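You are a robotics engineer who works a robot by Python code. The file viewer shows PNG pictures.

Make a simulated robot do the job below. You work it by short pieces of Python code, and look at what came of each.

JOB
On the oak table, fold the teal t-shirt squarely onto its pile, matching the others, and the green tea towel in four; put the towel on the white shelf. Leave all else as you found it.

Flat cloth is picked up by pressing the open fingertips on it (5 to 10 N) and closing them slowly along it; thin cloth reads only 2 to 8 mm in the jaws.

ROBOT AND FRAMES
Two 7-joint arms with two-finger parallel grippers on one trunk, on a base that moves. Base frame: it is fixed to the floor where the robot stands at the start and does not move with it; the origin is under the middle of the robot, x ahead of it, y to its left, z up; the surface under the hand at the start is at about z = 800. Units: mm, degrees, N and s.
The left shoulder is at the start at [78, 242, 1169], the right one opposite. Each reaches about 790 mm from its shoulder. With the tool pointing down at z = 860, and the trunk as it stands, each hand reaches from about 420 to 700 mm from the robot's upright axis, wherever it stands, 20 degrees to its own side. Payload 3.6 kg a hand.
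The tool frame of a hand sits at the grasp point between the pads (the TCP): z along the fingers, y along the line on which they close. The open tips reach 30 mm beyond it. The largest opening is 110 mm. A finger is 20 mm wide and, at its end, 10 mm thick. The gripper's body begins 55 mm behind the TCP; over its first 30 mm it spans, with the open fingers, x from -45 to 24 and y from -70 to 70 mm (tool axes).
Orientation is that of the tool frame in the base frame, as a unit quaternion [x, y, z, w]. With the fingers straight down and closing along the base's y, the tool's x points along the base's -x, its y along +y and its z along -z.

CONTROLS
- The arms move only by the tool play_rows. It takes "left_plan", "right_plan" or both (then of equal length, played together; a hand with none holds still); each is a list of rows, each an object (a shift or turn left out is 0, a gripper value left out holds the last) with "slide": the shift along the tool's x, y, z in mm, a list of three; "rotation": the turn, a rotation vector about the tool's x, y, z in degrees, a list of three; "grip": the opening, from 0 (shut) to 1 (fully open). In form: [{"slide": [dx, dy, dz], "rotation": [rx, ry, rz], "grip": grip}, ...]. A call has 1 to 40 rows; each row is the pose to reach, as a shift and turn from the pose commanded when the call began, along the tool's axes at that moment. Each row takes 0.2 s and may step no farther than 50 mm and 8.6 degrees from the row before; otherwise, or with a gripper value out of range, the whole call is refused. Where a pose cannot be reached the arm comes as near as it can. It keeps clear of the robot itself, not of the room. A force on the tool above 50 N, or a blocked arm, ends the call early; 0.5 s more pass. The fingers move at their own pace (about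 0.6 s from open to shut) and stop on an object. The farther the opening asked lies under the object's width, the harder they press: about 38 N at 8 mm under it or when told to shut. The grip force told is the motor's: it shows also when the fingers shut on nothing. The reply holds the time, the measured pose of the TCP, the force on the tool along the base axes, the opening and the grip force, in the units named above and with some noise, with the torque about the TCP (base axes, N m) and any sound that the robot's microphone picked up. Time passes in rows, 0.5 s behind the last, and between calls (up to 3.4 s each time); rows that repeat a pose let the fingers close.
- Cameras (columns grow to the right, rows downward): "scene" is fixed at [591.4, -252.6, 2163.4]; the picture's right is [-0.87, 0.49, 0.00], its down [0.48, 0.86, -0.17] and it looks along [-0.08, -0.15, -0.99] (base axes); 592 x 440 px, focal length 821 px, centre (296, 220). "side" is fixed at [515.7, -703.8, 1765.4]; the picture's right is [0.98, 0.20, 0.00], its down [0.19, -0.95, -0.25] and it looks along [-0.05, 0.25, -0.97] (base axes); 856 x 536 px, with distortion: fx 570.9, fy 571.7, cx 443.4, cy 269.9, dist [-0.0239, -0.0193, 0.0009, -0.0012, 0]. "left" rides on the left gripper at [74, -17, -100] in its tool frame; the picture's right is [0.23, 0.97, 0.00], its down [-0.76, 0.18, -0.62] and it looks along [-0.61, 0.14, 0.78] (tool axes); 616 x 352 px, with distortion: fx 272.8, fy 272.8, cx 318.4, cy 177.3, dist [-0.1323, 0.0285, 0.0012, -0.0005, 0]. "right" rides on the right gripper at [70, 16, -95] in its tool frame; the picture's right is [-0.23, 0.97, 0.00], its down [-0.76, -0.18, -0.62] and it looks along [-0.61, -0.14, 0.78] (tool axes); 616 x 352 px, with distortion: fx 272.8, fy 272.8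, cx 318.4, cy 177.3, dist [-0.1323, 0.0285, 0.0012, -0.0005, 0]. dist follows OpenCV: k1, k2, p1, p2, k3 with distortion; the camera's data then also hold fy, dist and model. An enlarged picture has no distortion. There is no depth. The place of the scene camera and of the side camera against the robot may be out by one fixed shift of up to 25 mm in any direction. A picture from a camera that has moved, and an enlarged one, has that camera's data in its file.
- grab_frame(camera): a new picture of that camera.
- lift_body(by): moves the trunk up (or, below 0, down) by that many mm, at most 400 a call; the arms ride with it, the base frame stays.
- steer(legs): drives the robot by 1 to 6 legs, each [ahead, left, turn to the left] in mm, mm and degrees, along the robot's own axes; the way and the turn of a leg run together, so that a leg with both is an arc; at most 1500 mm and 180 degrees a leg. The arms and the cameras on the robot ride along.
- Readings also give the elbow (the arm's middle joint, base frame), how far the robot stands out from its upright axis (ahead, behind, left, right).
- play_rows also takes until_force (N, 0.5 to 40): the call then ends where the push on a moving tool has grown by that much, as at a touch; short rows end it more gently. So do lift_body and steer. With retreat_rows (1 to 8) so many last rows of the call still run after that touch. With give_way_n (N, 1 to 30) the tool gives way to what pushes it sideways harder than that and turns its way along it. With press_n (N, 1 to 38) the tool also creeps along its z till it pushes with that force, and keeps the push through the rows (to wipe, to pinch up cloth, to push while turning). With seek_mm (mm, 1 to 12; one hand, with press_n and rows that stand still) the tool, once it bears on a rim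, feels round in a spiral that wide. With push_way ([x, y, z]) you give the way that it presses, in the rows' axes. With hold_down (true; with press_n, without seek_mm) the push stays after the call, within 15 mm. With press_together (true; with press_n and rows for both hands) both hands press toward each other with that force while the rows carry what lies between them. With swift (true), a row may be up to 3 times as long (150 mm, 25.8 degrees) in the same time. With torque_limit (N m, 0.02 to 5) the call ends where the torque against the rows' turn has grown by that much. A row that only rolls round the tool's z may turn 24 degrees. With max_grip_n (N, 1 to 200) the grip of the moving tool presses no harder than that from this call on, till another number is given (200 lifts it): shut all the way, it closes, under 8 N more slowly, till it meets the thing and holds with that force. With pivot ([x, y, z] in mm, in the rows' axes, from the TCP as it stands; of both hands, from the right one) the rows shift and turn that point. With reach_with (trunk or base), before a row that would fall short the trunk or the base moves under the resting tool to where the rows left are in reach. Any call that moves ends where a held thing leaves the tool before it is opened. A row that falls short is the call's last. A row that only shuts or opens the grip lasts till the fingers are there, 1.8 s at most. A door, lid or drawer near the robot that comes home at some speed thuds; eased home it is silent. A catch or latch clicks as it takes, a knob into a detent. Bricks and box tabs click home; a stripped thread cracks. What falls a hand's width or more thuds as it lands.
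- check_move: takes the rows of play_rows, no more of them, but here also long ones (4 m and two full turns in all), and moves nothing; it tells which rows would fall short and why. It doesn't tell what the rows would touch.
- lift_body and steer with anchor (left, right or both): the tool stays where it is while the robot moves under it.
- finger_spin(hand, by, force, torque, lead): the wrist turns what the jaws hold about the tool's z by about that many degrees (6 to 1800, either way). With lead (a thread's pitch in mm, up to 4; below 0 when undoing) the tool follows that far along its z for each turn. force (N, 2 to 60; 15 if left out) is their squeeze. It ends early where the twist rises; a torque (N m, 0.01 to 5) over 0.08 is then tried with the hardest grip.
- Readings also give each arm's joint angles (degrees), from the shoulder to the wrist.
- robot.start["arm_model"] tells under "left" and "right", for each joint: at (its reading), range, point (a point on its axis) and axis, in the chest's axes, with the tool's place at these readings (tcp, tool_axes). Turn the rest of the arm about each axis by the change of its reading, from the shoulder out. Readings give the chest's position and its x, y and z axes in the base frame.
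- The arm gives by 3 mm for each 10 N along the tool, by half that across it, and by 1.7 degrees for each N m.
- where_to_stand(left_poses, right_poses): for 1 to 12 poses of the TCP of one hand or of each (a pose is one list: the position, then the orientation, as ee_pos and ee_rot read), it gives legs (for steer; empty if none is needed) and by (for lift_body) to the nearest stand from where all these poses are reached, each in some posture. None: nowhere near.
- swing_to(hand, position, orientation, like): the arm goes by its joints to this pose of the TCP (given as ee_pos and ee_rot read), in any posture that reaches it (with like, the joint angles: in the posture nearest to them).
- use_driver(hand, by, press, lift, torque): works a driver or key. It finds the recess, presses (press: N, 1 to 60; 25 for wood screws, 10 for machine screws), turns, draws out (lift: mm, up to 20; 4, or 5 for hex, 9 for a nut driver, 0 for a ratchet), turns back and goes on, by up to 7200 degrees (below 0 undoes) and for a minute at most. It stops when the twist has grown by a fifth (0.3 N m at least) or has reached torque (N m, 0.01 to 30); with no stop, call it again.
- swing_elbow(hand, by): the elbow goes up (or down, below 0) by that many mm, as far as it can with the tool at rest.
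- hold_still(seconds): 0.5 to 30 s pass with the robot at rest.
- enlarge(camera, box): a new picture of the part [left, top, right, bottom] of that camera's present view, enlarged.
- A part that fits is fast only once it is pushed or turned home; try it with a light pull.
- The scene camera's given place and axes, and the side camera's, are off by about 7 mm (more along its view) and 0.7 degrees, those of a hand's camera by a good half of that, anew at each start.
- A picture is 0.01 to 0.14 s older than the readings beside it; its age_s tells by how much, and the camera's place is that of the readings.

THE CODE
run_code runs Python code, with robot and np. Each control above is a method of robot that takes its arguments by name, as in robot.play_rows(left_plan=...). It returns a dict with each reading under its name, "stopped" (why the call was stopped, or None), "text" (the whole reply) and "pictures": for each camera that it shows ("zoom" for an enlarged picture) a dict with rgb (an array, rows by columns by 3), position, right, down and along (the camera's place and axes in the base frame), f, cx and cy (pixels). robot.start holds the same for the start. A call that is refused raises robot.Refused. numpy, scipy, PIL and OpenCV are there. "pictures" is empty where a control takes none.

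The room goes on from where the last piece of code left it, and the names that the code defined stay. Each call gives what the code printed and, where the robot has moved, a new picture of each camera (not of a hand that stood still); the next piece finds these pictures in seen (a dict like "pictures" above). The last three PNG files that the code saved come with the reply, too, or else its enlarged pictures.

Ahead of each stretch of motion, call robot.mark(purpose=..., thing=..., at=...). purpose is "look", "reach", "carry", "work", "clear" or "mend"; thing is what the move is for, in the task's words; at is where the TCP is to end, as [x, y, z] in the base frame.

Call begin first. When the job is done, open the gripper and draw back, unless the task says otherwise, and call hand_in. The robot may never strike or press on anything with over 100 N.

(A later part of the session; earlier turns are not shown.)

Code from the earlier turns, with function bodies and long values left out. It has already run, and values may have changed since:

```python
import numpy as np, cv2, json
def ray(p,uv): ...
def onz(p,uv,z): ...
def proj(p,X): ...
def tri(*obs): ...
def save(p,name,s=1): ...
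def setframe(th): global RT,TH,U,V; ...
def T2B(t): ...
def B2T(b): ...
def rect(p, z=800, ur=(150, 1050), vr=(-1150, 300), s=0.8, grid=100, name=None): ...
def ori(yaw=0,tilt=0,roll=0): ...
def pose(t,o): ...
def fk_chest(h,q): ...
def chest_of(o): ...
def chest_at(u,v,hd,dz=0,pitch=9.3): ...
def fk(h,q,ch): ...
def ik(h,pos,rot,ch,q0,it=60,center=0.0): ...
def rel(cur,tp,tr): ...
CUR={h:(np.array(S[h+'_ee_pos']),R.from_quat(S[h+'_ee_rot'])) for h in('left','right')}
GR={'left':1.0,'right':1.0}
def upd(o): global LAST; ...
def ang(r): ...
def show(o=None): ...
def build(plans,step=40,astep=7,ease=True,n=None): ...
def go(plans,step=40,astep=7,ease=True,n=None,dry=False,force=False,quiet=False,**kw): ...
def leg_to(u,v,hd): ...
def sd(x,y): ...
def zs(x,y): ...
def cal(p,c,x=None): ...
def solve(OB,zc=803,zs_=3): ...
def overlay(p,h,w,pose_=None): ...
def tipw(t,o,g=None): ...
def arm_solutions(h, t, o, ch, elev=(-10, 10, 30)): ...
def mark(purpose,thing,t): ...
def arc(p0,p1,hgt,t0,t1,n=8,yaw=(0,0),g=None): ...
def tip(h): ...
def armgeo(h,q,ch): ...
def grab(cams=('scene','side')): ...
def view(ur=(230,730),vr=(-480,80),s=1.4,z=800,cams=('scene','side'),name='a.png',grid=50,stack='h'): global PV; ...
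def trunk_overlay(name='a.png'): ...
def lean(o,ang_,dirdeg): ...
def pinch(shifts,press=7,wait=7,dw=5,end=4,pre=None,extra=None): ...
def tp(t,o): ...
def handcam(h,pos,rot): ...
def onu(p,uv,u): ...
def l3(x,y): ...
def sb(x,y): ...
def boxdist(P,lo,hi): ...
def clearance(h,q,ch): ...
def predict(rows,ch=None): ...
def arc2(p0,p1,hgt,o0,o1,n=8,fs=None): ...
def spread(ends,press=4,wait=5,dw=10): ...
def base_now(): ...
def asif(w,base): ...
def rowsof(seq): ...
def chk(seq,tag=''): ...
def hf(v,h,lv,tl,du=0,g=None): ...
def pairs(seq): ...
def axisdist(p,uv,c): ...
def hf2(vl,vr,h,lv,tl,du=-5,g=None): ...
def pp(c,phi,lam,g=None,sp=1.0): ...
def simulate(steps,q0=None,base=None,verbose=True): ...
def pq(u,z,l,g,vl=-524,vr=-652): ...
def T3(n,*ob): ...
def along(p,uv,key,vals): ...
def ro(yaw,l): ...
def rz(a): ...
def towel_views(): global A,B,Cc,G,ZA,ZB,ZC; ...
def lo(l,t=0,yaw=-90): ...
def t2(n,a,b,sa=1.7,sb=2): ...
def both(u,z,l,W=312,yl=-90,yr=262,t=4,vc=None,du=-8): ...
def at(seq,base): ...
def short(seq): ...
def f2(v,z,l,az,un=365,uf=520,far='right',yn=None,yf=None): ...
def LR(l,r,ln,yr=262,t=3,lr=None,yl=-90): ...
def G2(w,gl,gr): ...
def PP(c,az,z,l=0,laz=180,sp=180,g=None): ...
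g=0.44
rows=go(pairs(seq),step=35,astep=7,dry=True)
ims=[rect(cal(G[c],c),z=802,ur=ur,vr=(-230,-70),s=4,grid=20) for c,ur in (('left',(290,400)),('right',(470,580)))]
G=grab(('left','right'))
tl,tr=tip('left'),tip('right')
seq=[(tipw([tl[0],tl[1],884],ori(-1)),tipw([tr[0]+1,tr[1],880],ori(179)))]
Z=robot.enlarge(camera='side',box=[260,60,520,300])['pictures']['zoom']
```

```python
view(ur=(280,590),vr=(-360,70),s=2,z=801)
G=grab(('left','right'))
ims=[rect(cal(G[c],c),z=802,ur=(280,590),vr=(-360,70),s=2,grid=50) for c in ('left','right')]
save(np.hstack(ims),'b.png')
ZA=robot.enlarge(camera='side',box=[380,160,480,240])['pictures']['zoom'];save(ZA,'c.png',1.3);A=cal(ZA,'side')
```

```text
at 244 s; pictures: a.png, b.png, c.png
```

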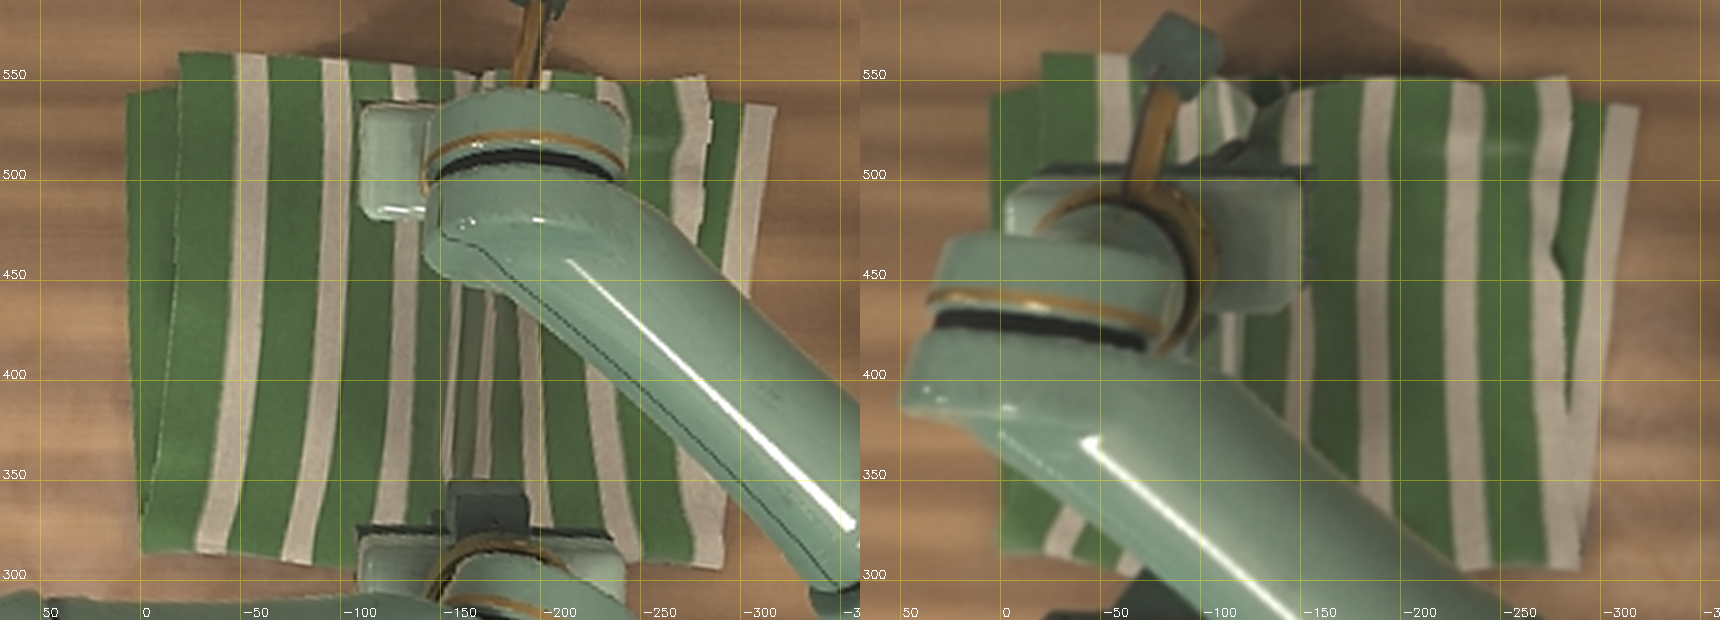

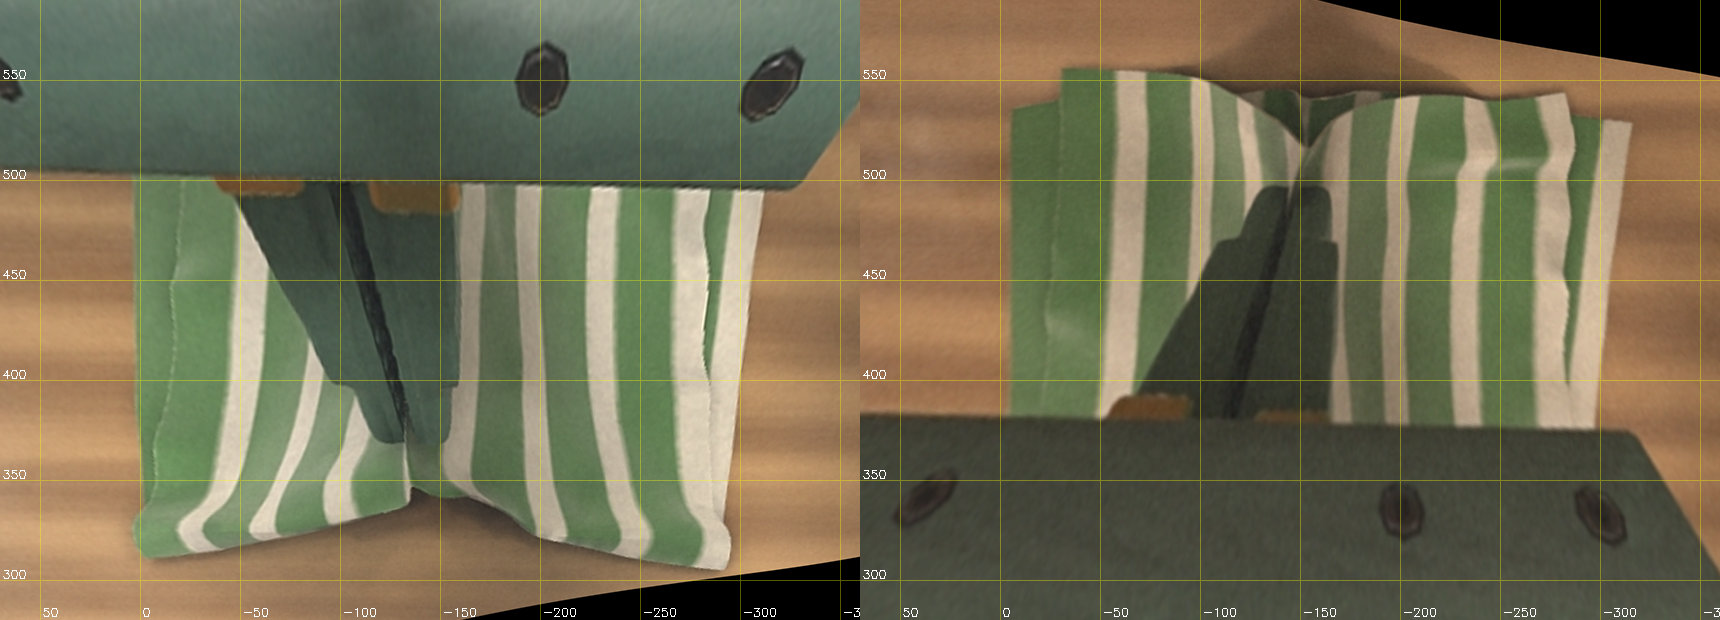

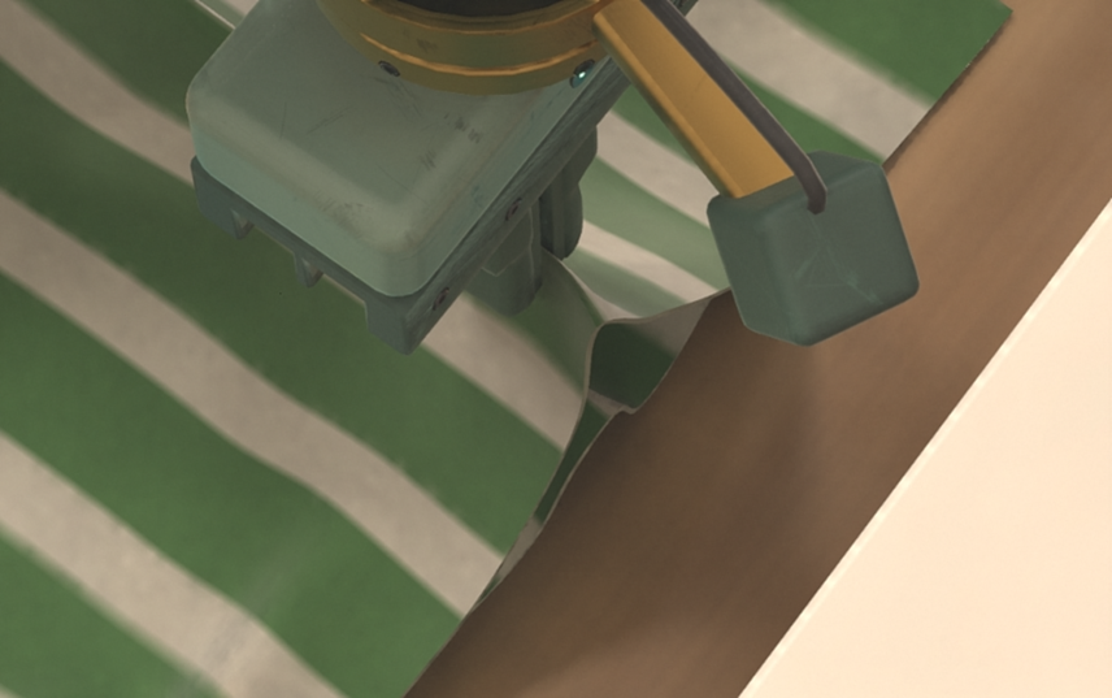

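```python
L0=[339,-149];R0=[524.5,-156]
seq=[(tipw(L0+[836],ori(-1)),tipw(R0+[832],ori(179),0)),(tipw(L0+[828],ori(-1)),tipw(R0+[824],ori(179),0))]
mark('mend','green tea towel, lower layer missed by the right pinch',seq[-1][1][0])
o=go(pairs(seq),step=14,astep=7,quiet=True)
o=upd(robot.play_rows(right_plan=[{'grip':0.2},{'grip':0.4},{'grip':0.48},{'grip':0.48}]));GR['right']=0.48;show(o)
Z=robot.enlarge(camera='right',box=[130,20,510,240])['pictures']['zoom'];save(Z,'a.png',1.8)
view(ur=(280,590),vr=(-360,70),s=2,z=801,name='b.png')
ZA=robot.enlarge(camera='side',box=[380,160,480,240])['pictures']['zoom'];save(ZA,'c.png',1.3);A=cal(ZA,'side')
```

```text
stopped: None | t 247.3 | base [ -73.9 -144.1] -0.2 chest [ -14.3 -142.5 1171.1]
  left [ 338.6 -149.2  858.1] [-1.1  0.2 -0.1] w 1.9 gf 38.0 F [-0.1 -0.   0.3] elb [ 315.7  124.4 1142.9] q [96.0, 10.0, -109.0, 100.0, 108.0, -85.0, 115.0]
  right [ 524.  -155.8  853.7] [179.    0.1   0. ] w 53.1 gf 0.1 F [0.1 0.4 0.1] elb [ 296.6 -334.3 1067.9] q [78.0, -4.0, -70.0, 42.0, 95.0, -107.0, -102.0]
   {'left_mean force': [-0.07, -0.03, 0.4], 'right_mean force': [0.09, 0.29, -0.01], "right joints allow a turn about the tool's z of": [270.0, -70.0]}
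at 247 s; pictures: scene, right, left, side, a.png, b.png, c.png
```

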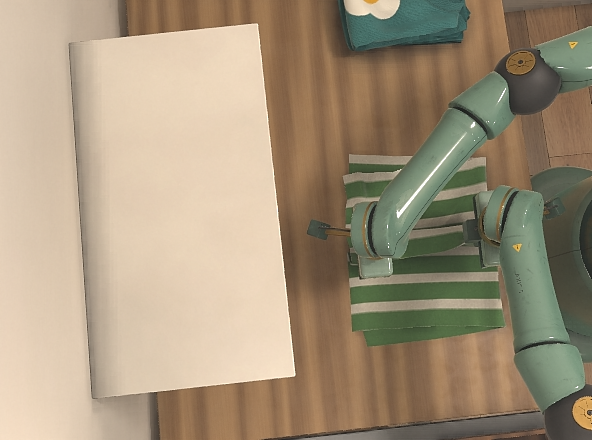

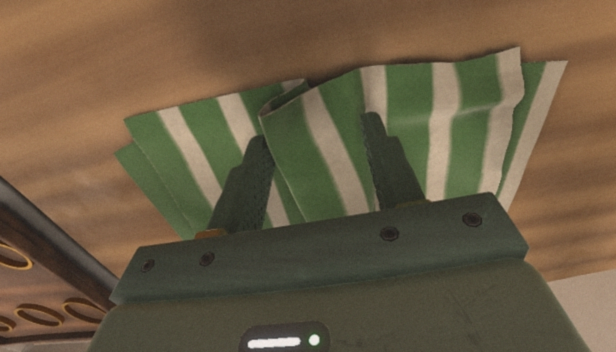

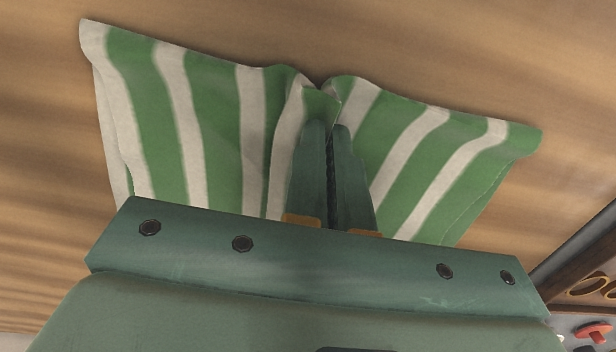

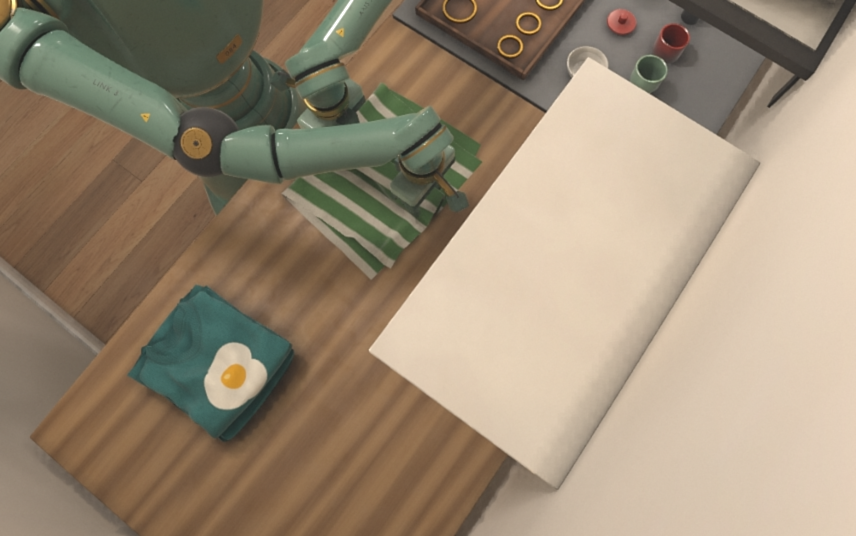

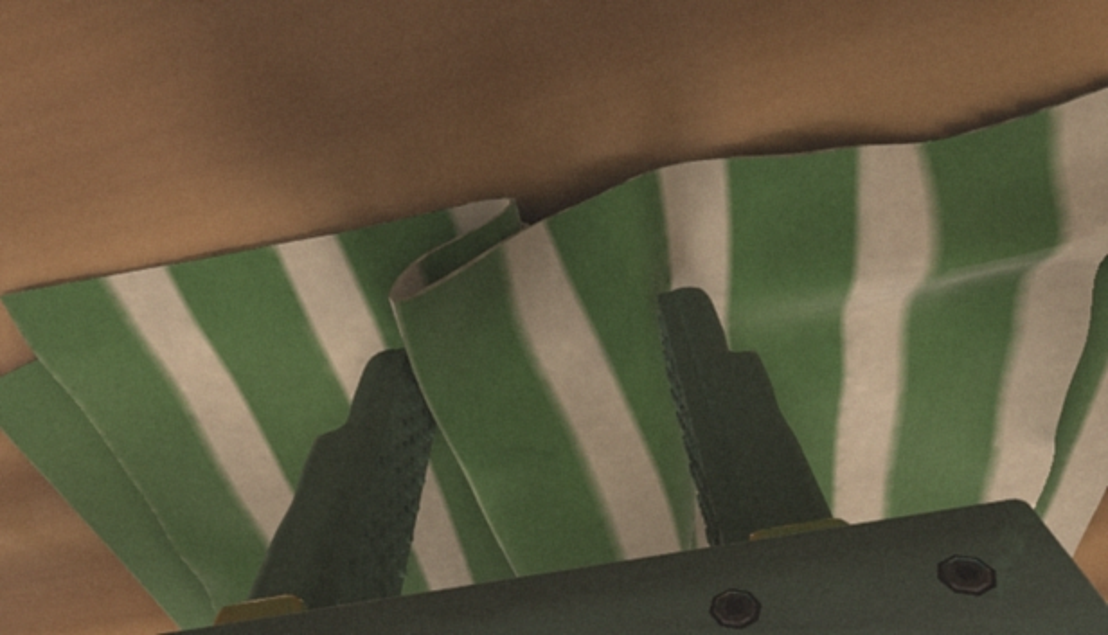

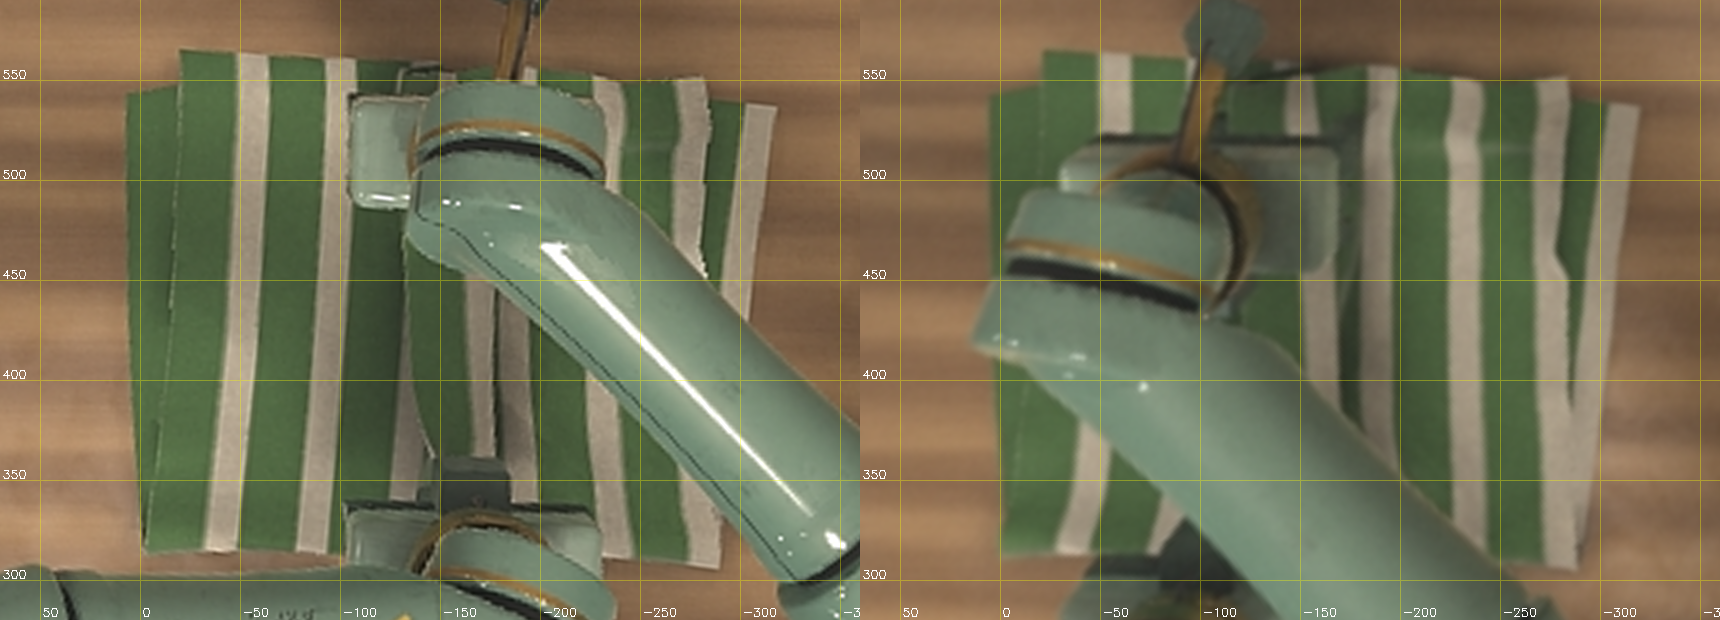

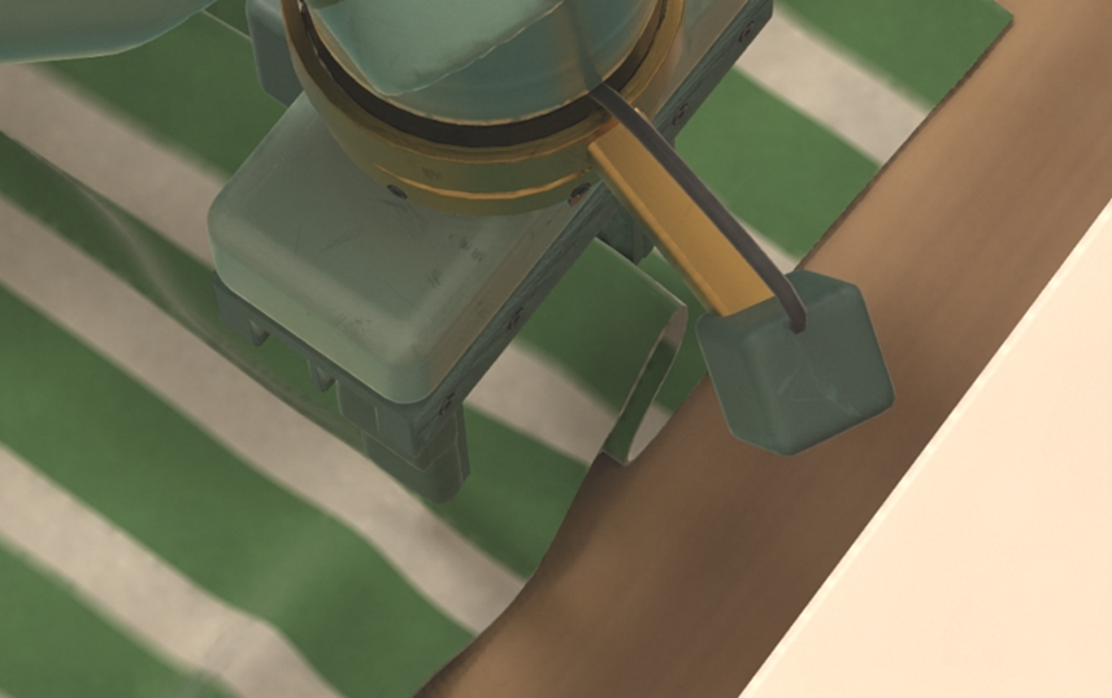

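```python
oL=lean(ori(-5),6,90);oR=lean(ori(178),6,-90)
o=None
seq=[(tipw((339,-149,850),ori(-1),0.25),tipw((524,-160,850),ori(179),0.48)),
     (tipw((350,-120,880),ori(-2),0.2),tipw((515,-200,868),lean(ori(179),3,-90),0.3)),
     (tipw((440,-72,855),oL,0.05),tipw((485,-232,840),oR,0.05)),
     (tipw((478,-74,813),oL,0.02),tipw((474,-228,809),oR,0.02))]
GR['left']=0.25;rows=go(pairs(seq),step=28,astep=7,dry=True);predict(rows);GR['left']=0
mark('mend','green tea towel, smooth the layers flat again',seq[-1][1][0])
o=upd(robot.play_rows(left_plan=[{'grip':0.15},{'grip':0.25,'slide':[0,0,-3]}]));GR['left']=0.25
o=go(pairs(seq),step=28,astep=7)
view(ur=(280,590),vr=(-360,70),s=2,z=801,name='b.png')
```

```text
check: 10 rows; every row is in reach
left min clearance (mm,row) {'shelf': (153, 10), 'table': (86, 10), 'wall': (357, 10)} end elbow [ 305.1  168.1 1108.8] q [89.0, 18.0, -100.0, 74.0, 111.0, -83.0, 76.0] err 0.3
right min clearance (mm,row) {'shelf': (95, 2), 'table': (82, 10), 'wall': (286, 1)} end elbow [ 271.9 -458.1 1022.4] q [69.0, 19.0, -67.0, 76.0, 98.0, -109.0, -92.0] err 0.0
stopped: None | t 251.2 | base [ -73.9 -144.1] -0.2 chest [ -14.1 -142.6 1170.8]
  left [478.2 -71.2 842.6] [-5.2  0.3 -6.1] w 2.2 gf 0.0 F [-0.1  0.1  0.1] elb [ 305.2  167.6 1109.9] q [89.0, 18.0, -100.0, 74.0, 112.0, -83.0, 75.0]
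  right [ 474.3 -230.8  838.6] [177.9   0.4  -6.2] w 11.5 gf 0.0 F [-0.   0.3 -0.3] elb [ 273.8 -460.3 1026.9] q [70.0, 19.0, -68.0, 77.0, 98.0, -107.0, -92.0]
   {"left joints allow a turn about the tool's z of": [250.0, -120.0], "right joints allow a turn about the tool's z of": [270.0, -80.0]}
at 251 s; pictures: scene, right, left, side, b.png
```

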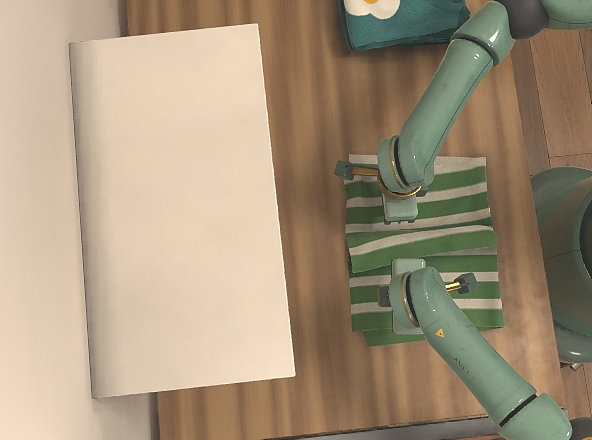

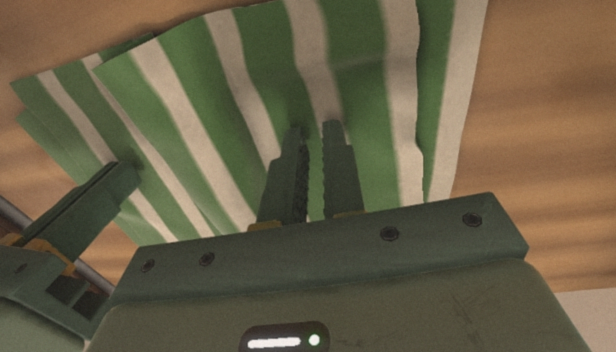

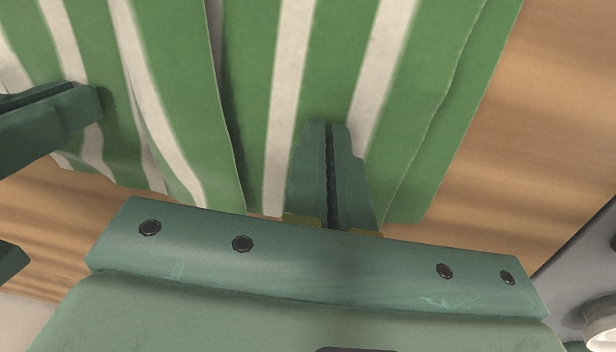

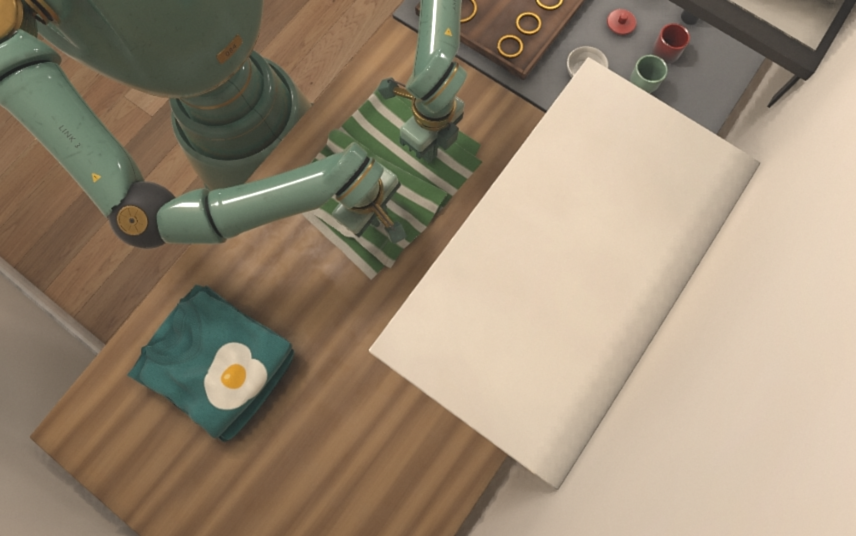

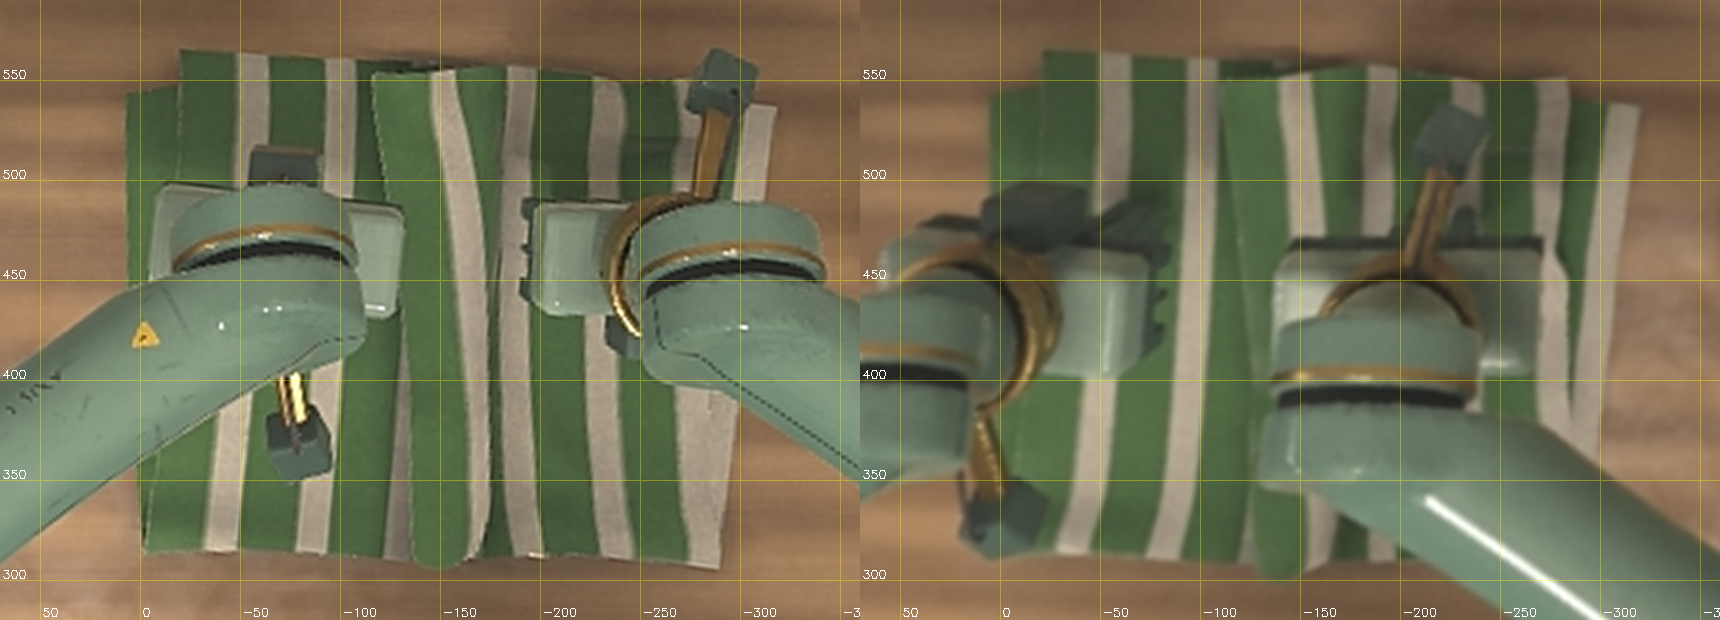

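```python
def stroke(vecs,press=4,wait=5,n=7,down=4):
    rows={}
    for h,d in vecs.items():
        sl=CUR[h][1].inv().apply(T2B(d));dz=CUR[h][1].inv().apply([0,0,-down])
        r=[{'slide':[float(x) for x in dz]} for _ in range(wait)]
        r+=[{'slide':[float(x) for x in dz+sl*f]} for f in np.arange(1,n+1)/n]
        r.append(r[-1]);rows[h+'_plan']=r
    o=upd(robot.play_rows(**rows,press_n=press));show(o);return o
mark('mend','green tea towel, smooth the layers flat again',[474,-286,830])
o=stroke({'left':[0,55,0],'right':[0,-55,0]})
view(ur=(280,590),vr=(-360,70),s=2,z=801,name='b.png')
```

```text
stopped: None | t 254.3 | base [ -73.9 -144.1] -0.2 chest [ -14.8 -142.5 1171. ]
  left [477.7 -18.6 835.8] [-5.2  0.4 -6.4] w 1.6 gf 0.0 F [-1.1 -3.9  5.4] elb [ 292.4  209.2 1106. ] q [88.0, 26.0, -99.0, 78.0, 110.0, -82.0, 71.0]
  right [ 473.2 -283.1  830.7] [177.9   0.2  -6.5] w 2.4 gf 0.1 F [0.3 3.7 4.7] elb [ 258.4 -499.2 1023.1] q [67.0, 26.0, -67.0, 80.0, 98.0, -106.0, -97.0]
   {"left joints allow a turn about the tool's z of": [250.0, -120.0], "right joints allow a turn about the tool's z of": [270.0, -70.0]}
at 254 s; pictures: scene, right, left, side, b.png
```

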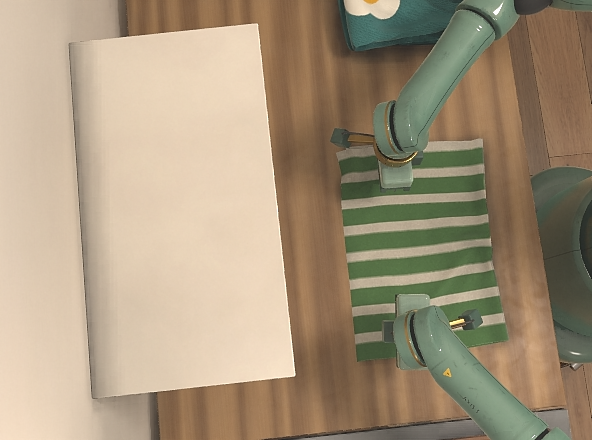

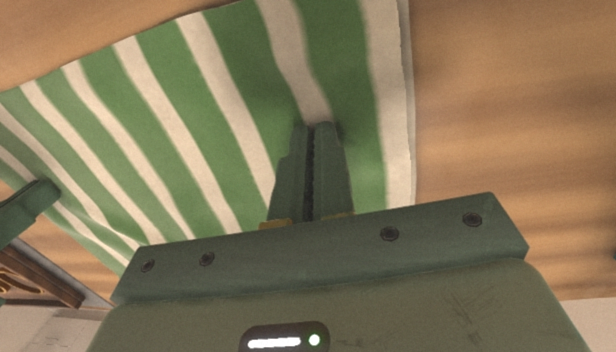

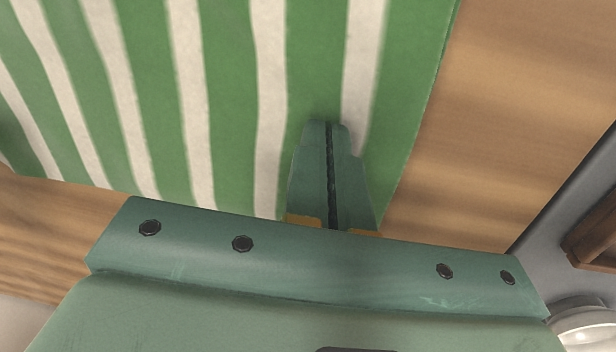

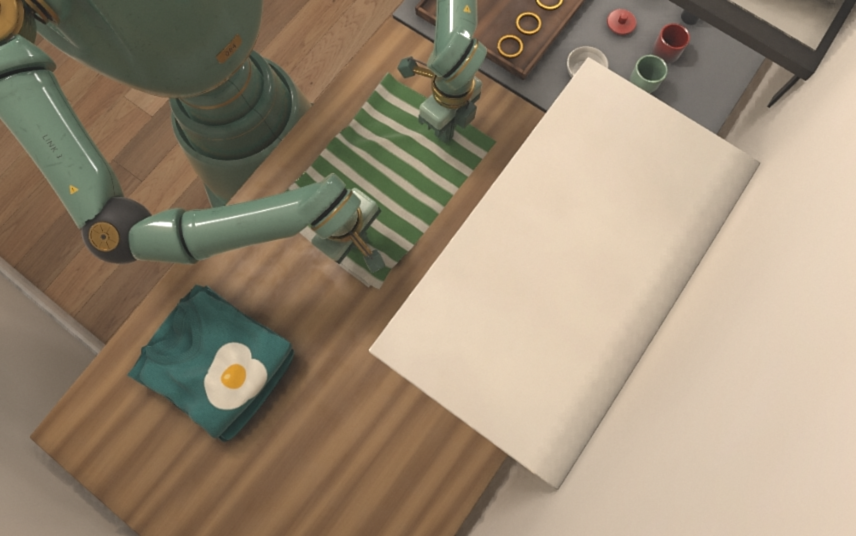

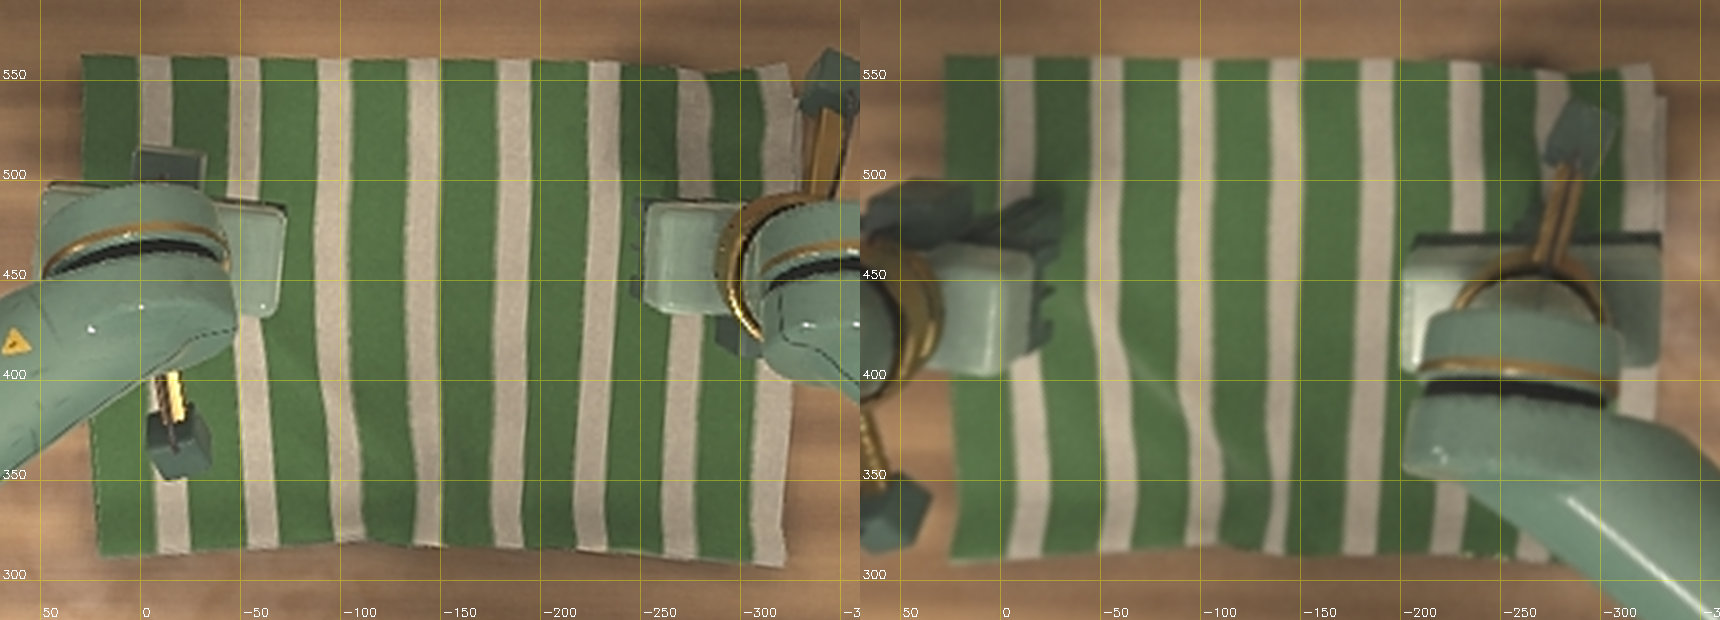

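```python
tl,tr=tip('left'),tip('right');g=0.76
seq=[(tipw(tl+[0,0,22],oL,0.05),tipw(tr+[0,0,22],oR,0.05)),
     (tipw((385,-50,850),lean(ori(-3),3,90),0.45),tipw((510,-255,845),lean(ori(179),3,-90),0.45)),
     (tipw((343,-138,838),ori(-1),g),tipw((520,-172,832),ori(180),g)),
     (tipw((342,-153,818),ori(0),g),tipw((519,-157,813),ori(180),g))]
rows=go(pairs(seq),step=32,astep=7,dry=True);predict(rows)
mark('reach','green tea towel, middle line',seq[-1][1][0])
o=go(pairs(seq),step=32,astep=7)
G=grab(('left','right'))
ims=[rect(cal(G[c],c),z=802,ur=ur,vr=(-240,-70),s=4,grid=20) for c,ur in (('left',(290,400)),('right',(470,580)))]
save(np.hstack(ims),'a.png')
```

```text
check: 9 rows; every row is in reach
left min clearance (mm,row) {'shelf': (151, 1), 'table': (92, 1), 'wall': (358, 1)} end elbow [ 314.9  120.1 1129.9] q [94.0, 9.0, -108.0, 97.0, 107.0, -86.0, 115.0] err 0.2
right min clearance (mm,row) {'shelf': (105, 7), 'table': (86, 1), 'wall': (290, 7)} end elbow [ 295.  -338.5 1061. ] q [77.0, -3.0, -71.0, 44.0, 94.0, -106.0, -102.0] err 0.2
stopped: None | t 256.7 | base [ -73.9 -144.1] -0.2 chest [ -14.1 -142.4 1170.9]
  left [ 342.3 -151.6  843.8] [-0.   0.1  0.5] w 83.5 gf 0.0 F [-0.3  0.1  0.1] elb [ 315.6  119.8 1127.1] q [94.0, 9.0, -108.0, 97.0, 106.0, -86.0, 116.0]
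  right [ 519.7 -159.7  838.7] [-179.9   -0.1    0.4] w 83.5 gf 0.0 F [ 0.2  0.2 -0.1] elb [ 294.9 -340.5 1058. ] q [77.0, -3.0, -71.0, 44.0, 93.0, -106.0, -103.0]
   {"left joints allow a turn about the tool's z of": [290.0, -60.0], "right joints allow a turn about the tool's z of": [270.0, -70.0]}
at 257 s; pictures: scene, right, left, side, a.png
```

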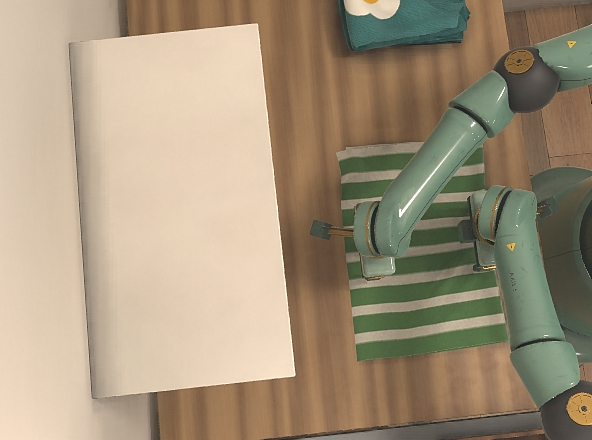

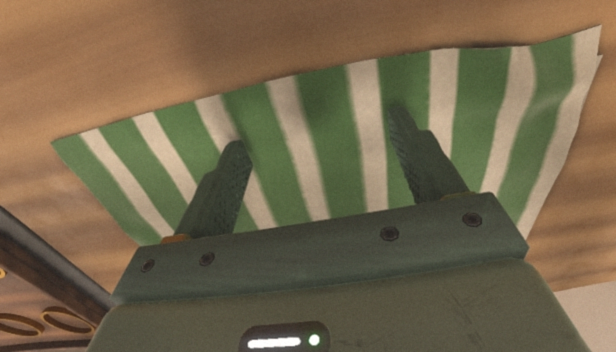

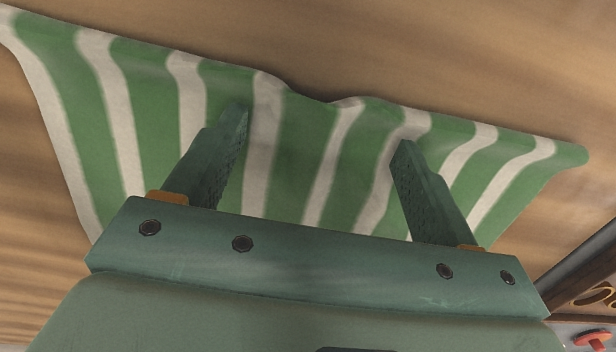

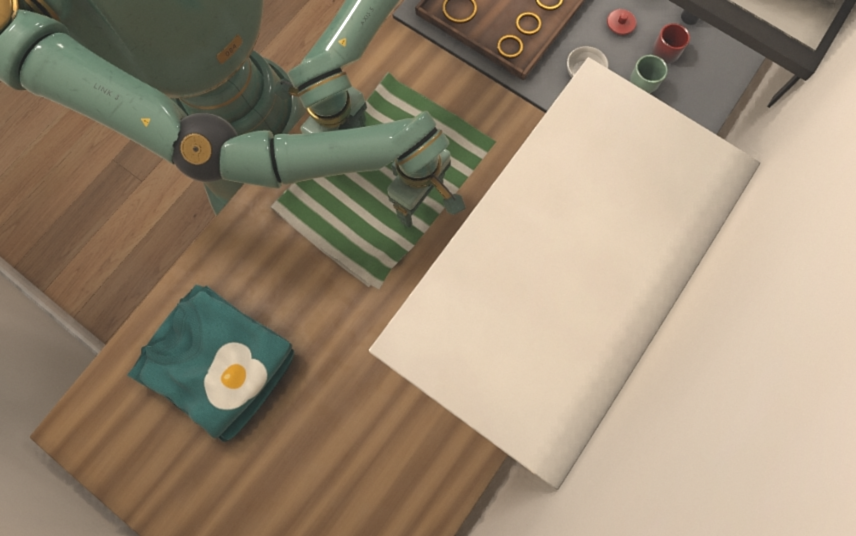

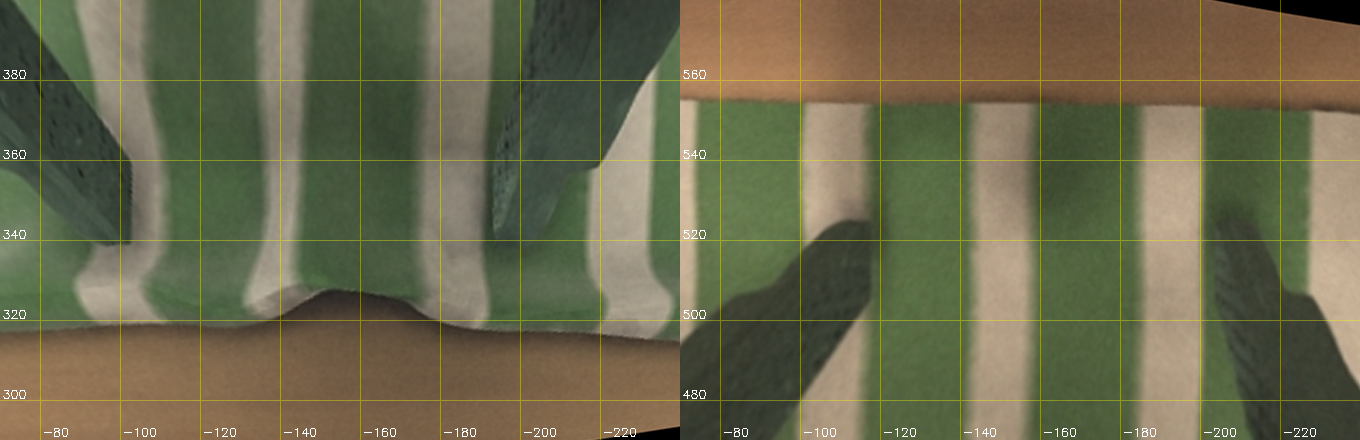

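```python
mark('reach','green tea towel, pinch the middle line',[519,-158,830])
o=pinch({'left':[0,0,0],'right':[0,0,0]},press=8,wait=6,dw=6,end=4,pre={'left':[342,-151.5,809],'right':[519,-158,805]})
Z=robot.enlarge(camera='right',box=[190,40,450,220])['pictures']['zoom'];save(Z,'a.png',1.6)
view(ur=(280,590),vr=(-360,70),s=2,z=801,name='b.png')
ZA=robot.enlarge(camera='side',box=[380,160,480,240])['pictures']['zoom'];save(ZA,'c.png',1.3);A=cal(ZA,'side')
```

```text
stopped: None | t 268.5 | base [ -73.9 -144.1] -0.2 chest [ -15.  -142.5 1170.8]
  left [ 342.  -152.   834.4] [0.1 0.2 0.2] w 5.1 gf 8.3 F [ 1.  -1.2  7.9] elb [ 314.4  119.3 1120.1] q [92.0, 9.0, -108.0, 96.0, 105.0, -85.0, 115.0]
  right [ 518.9 -156.5  829.1] [-179.8   -0.3    0.3] w 7.5 gf 16.4 F [0.5 0.3 7.5] elb [ 293.3 -333.7 1055.1] q [76.0, -4.0, -71.0, 42.0, 91.0, -104.0, -104.0]
   {'left_mean force': [0.05, -0.83, 7.71], 'right_mean force': [0.45, 0.31, 7.77], "left joints allow a turn about the tool's z of": [290.0, -60.0], "right joints allow a turn about the tool's z of": [270.0, -60.0]}
at 269 s; pictures: scene, right, left, side, a.png, b.png, c.png
```

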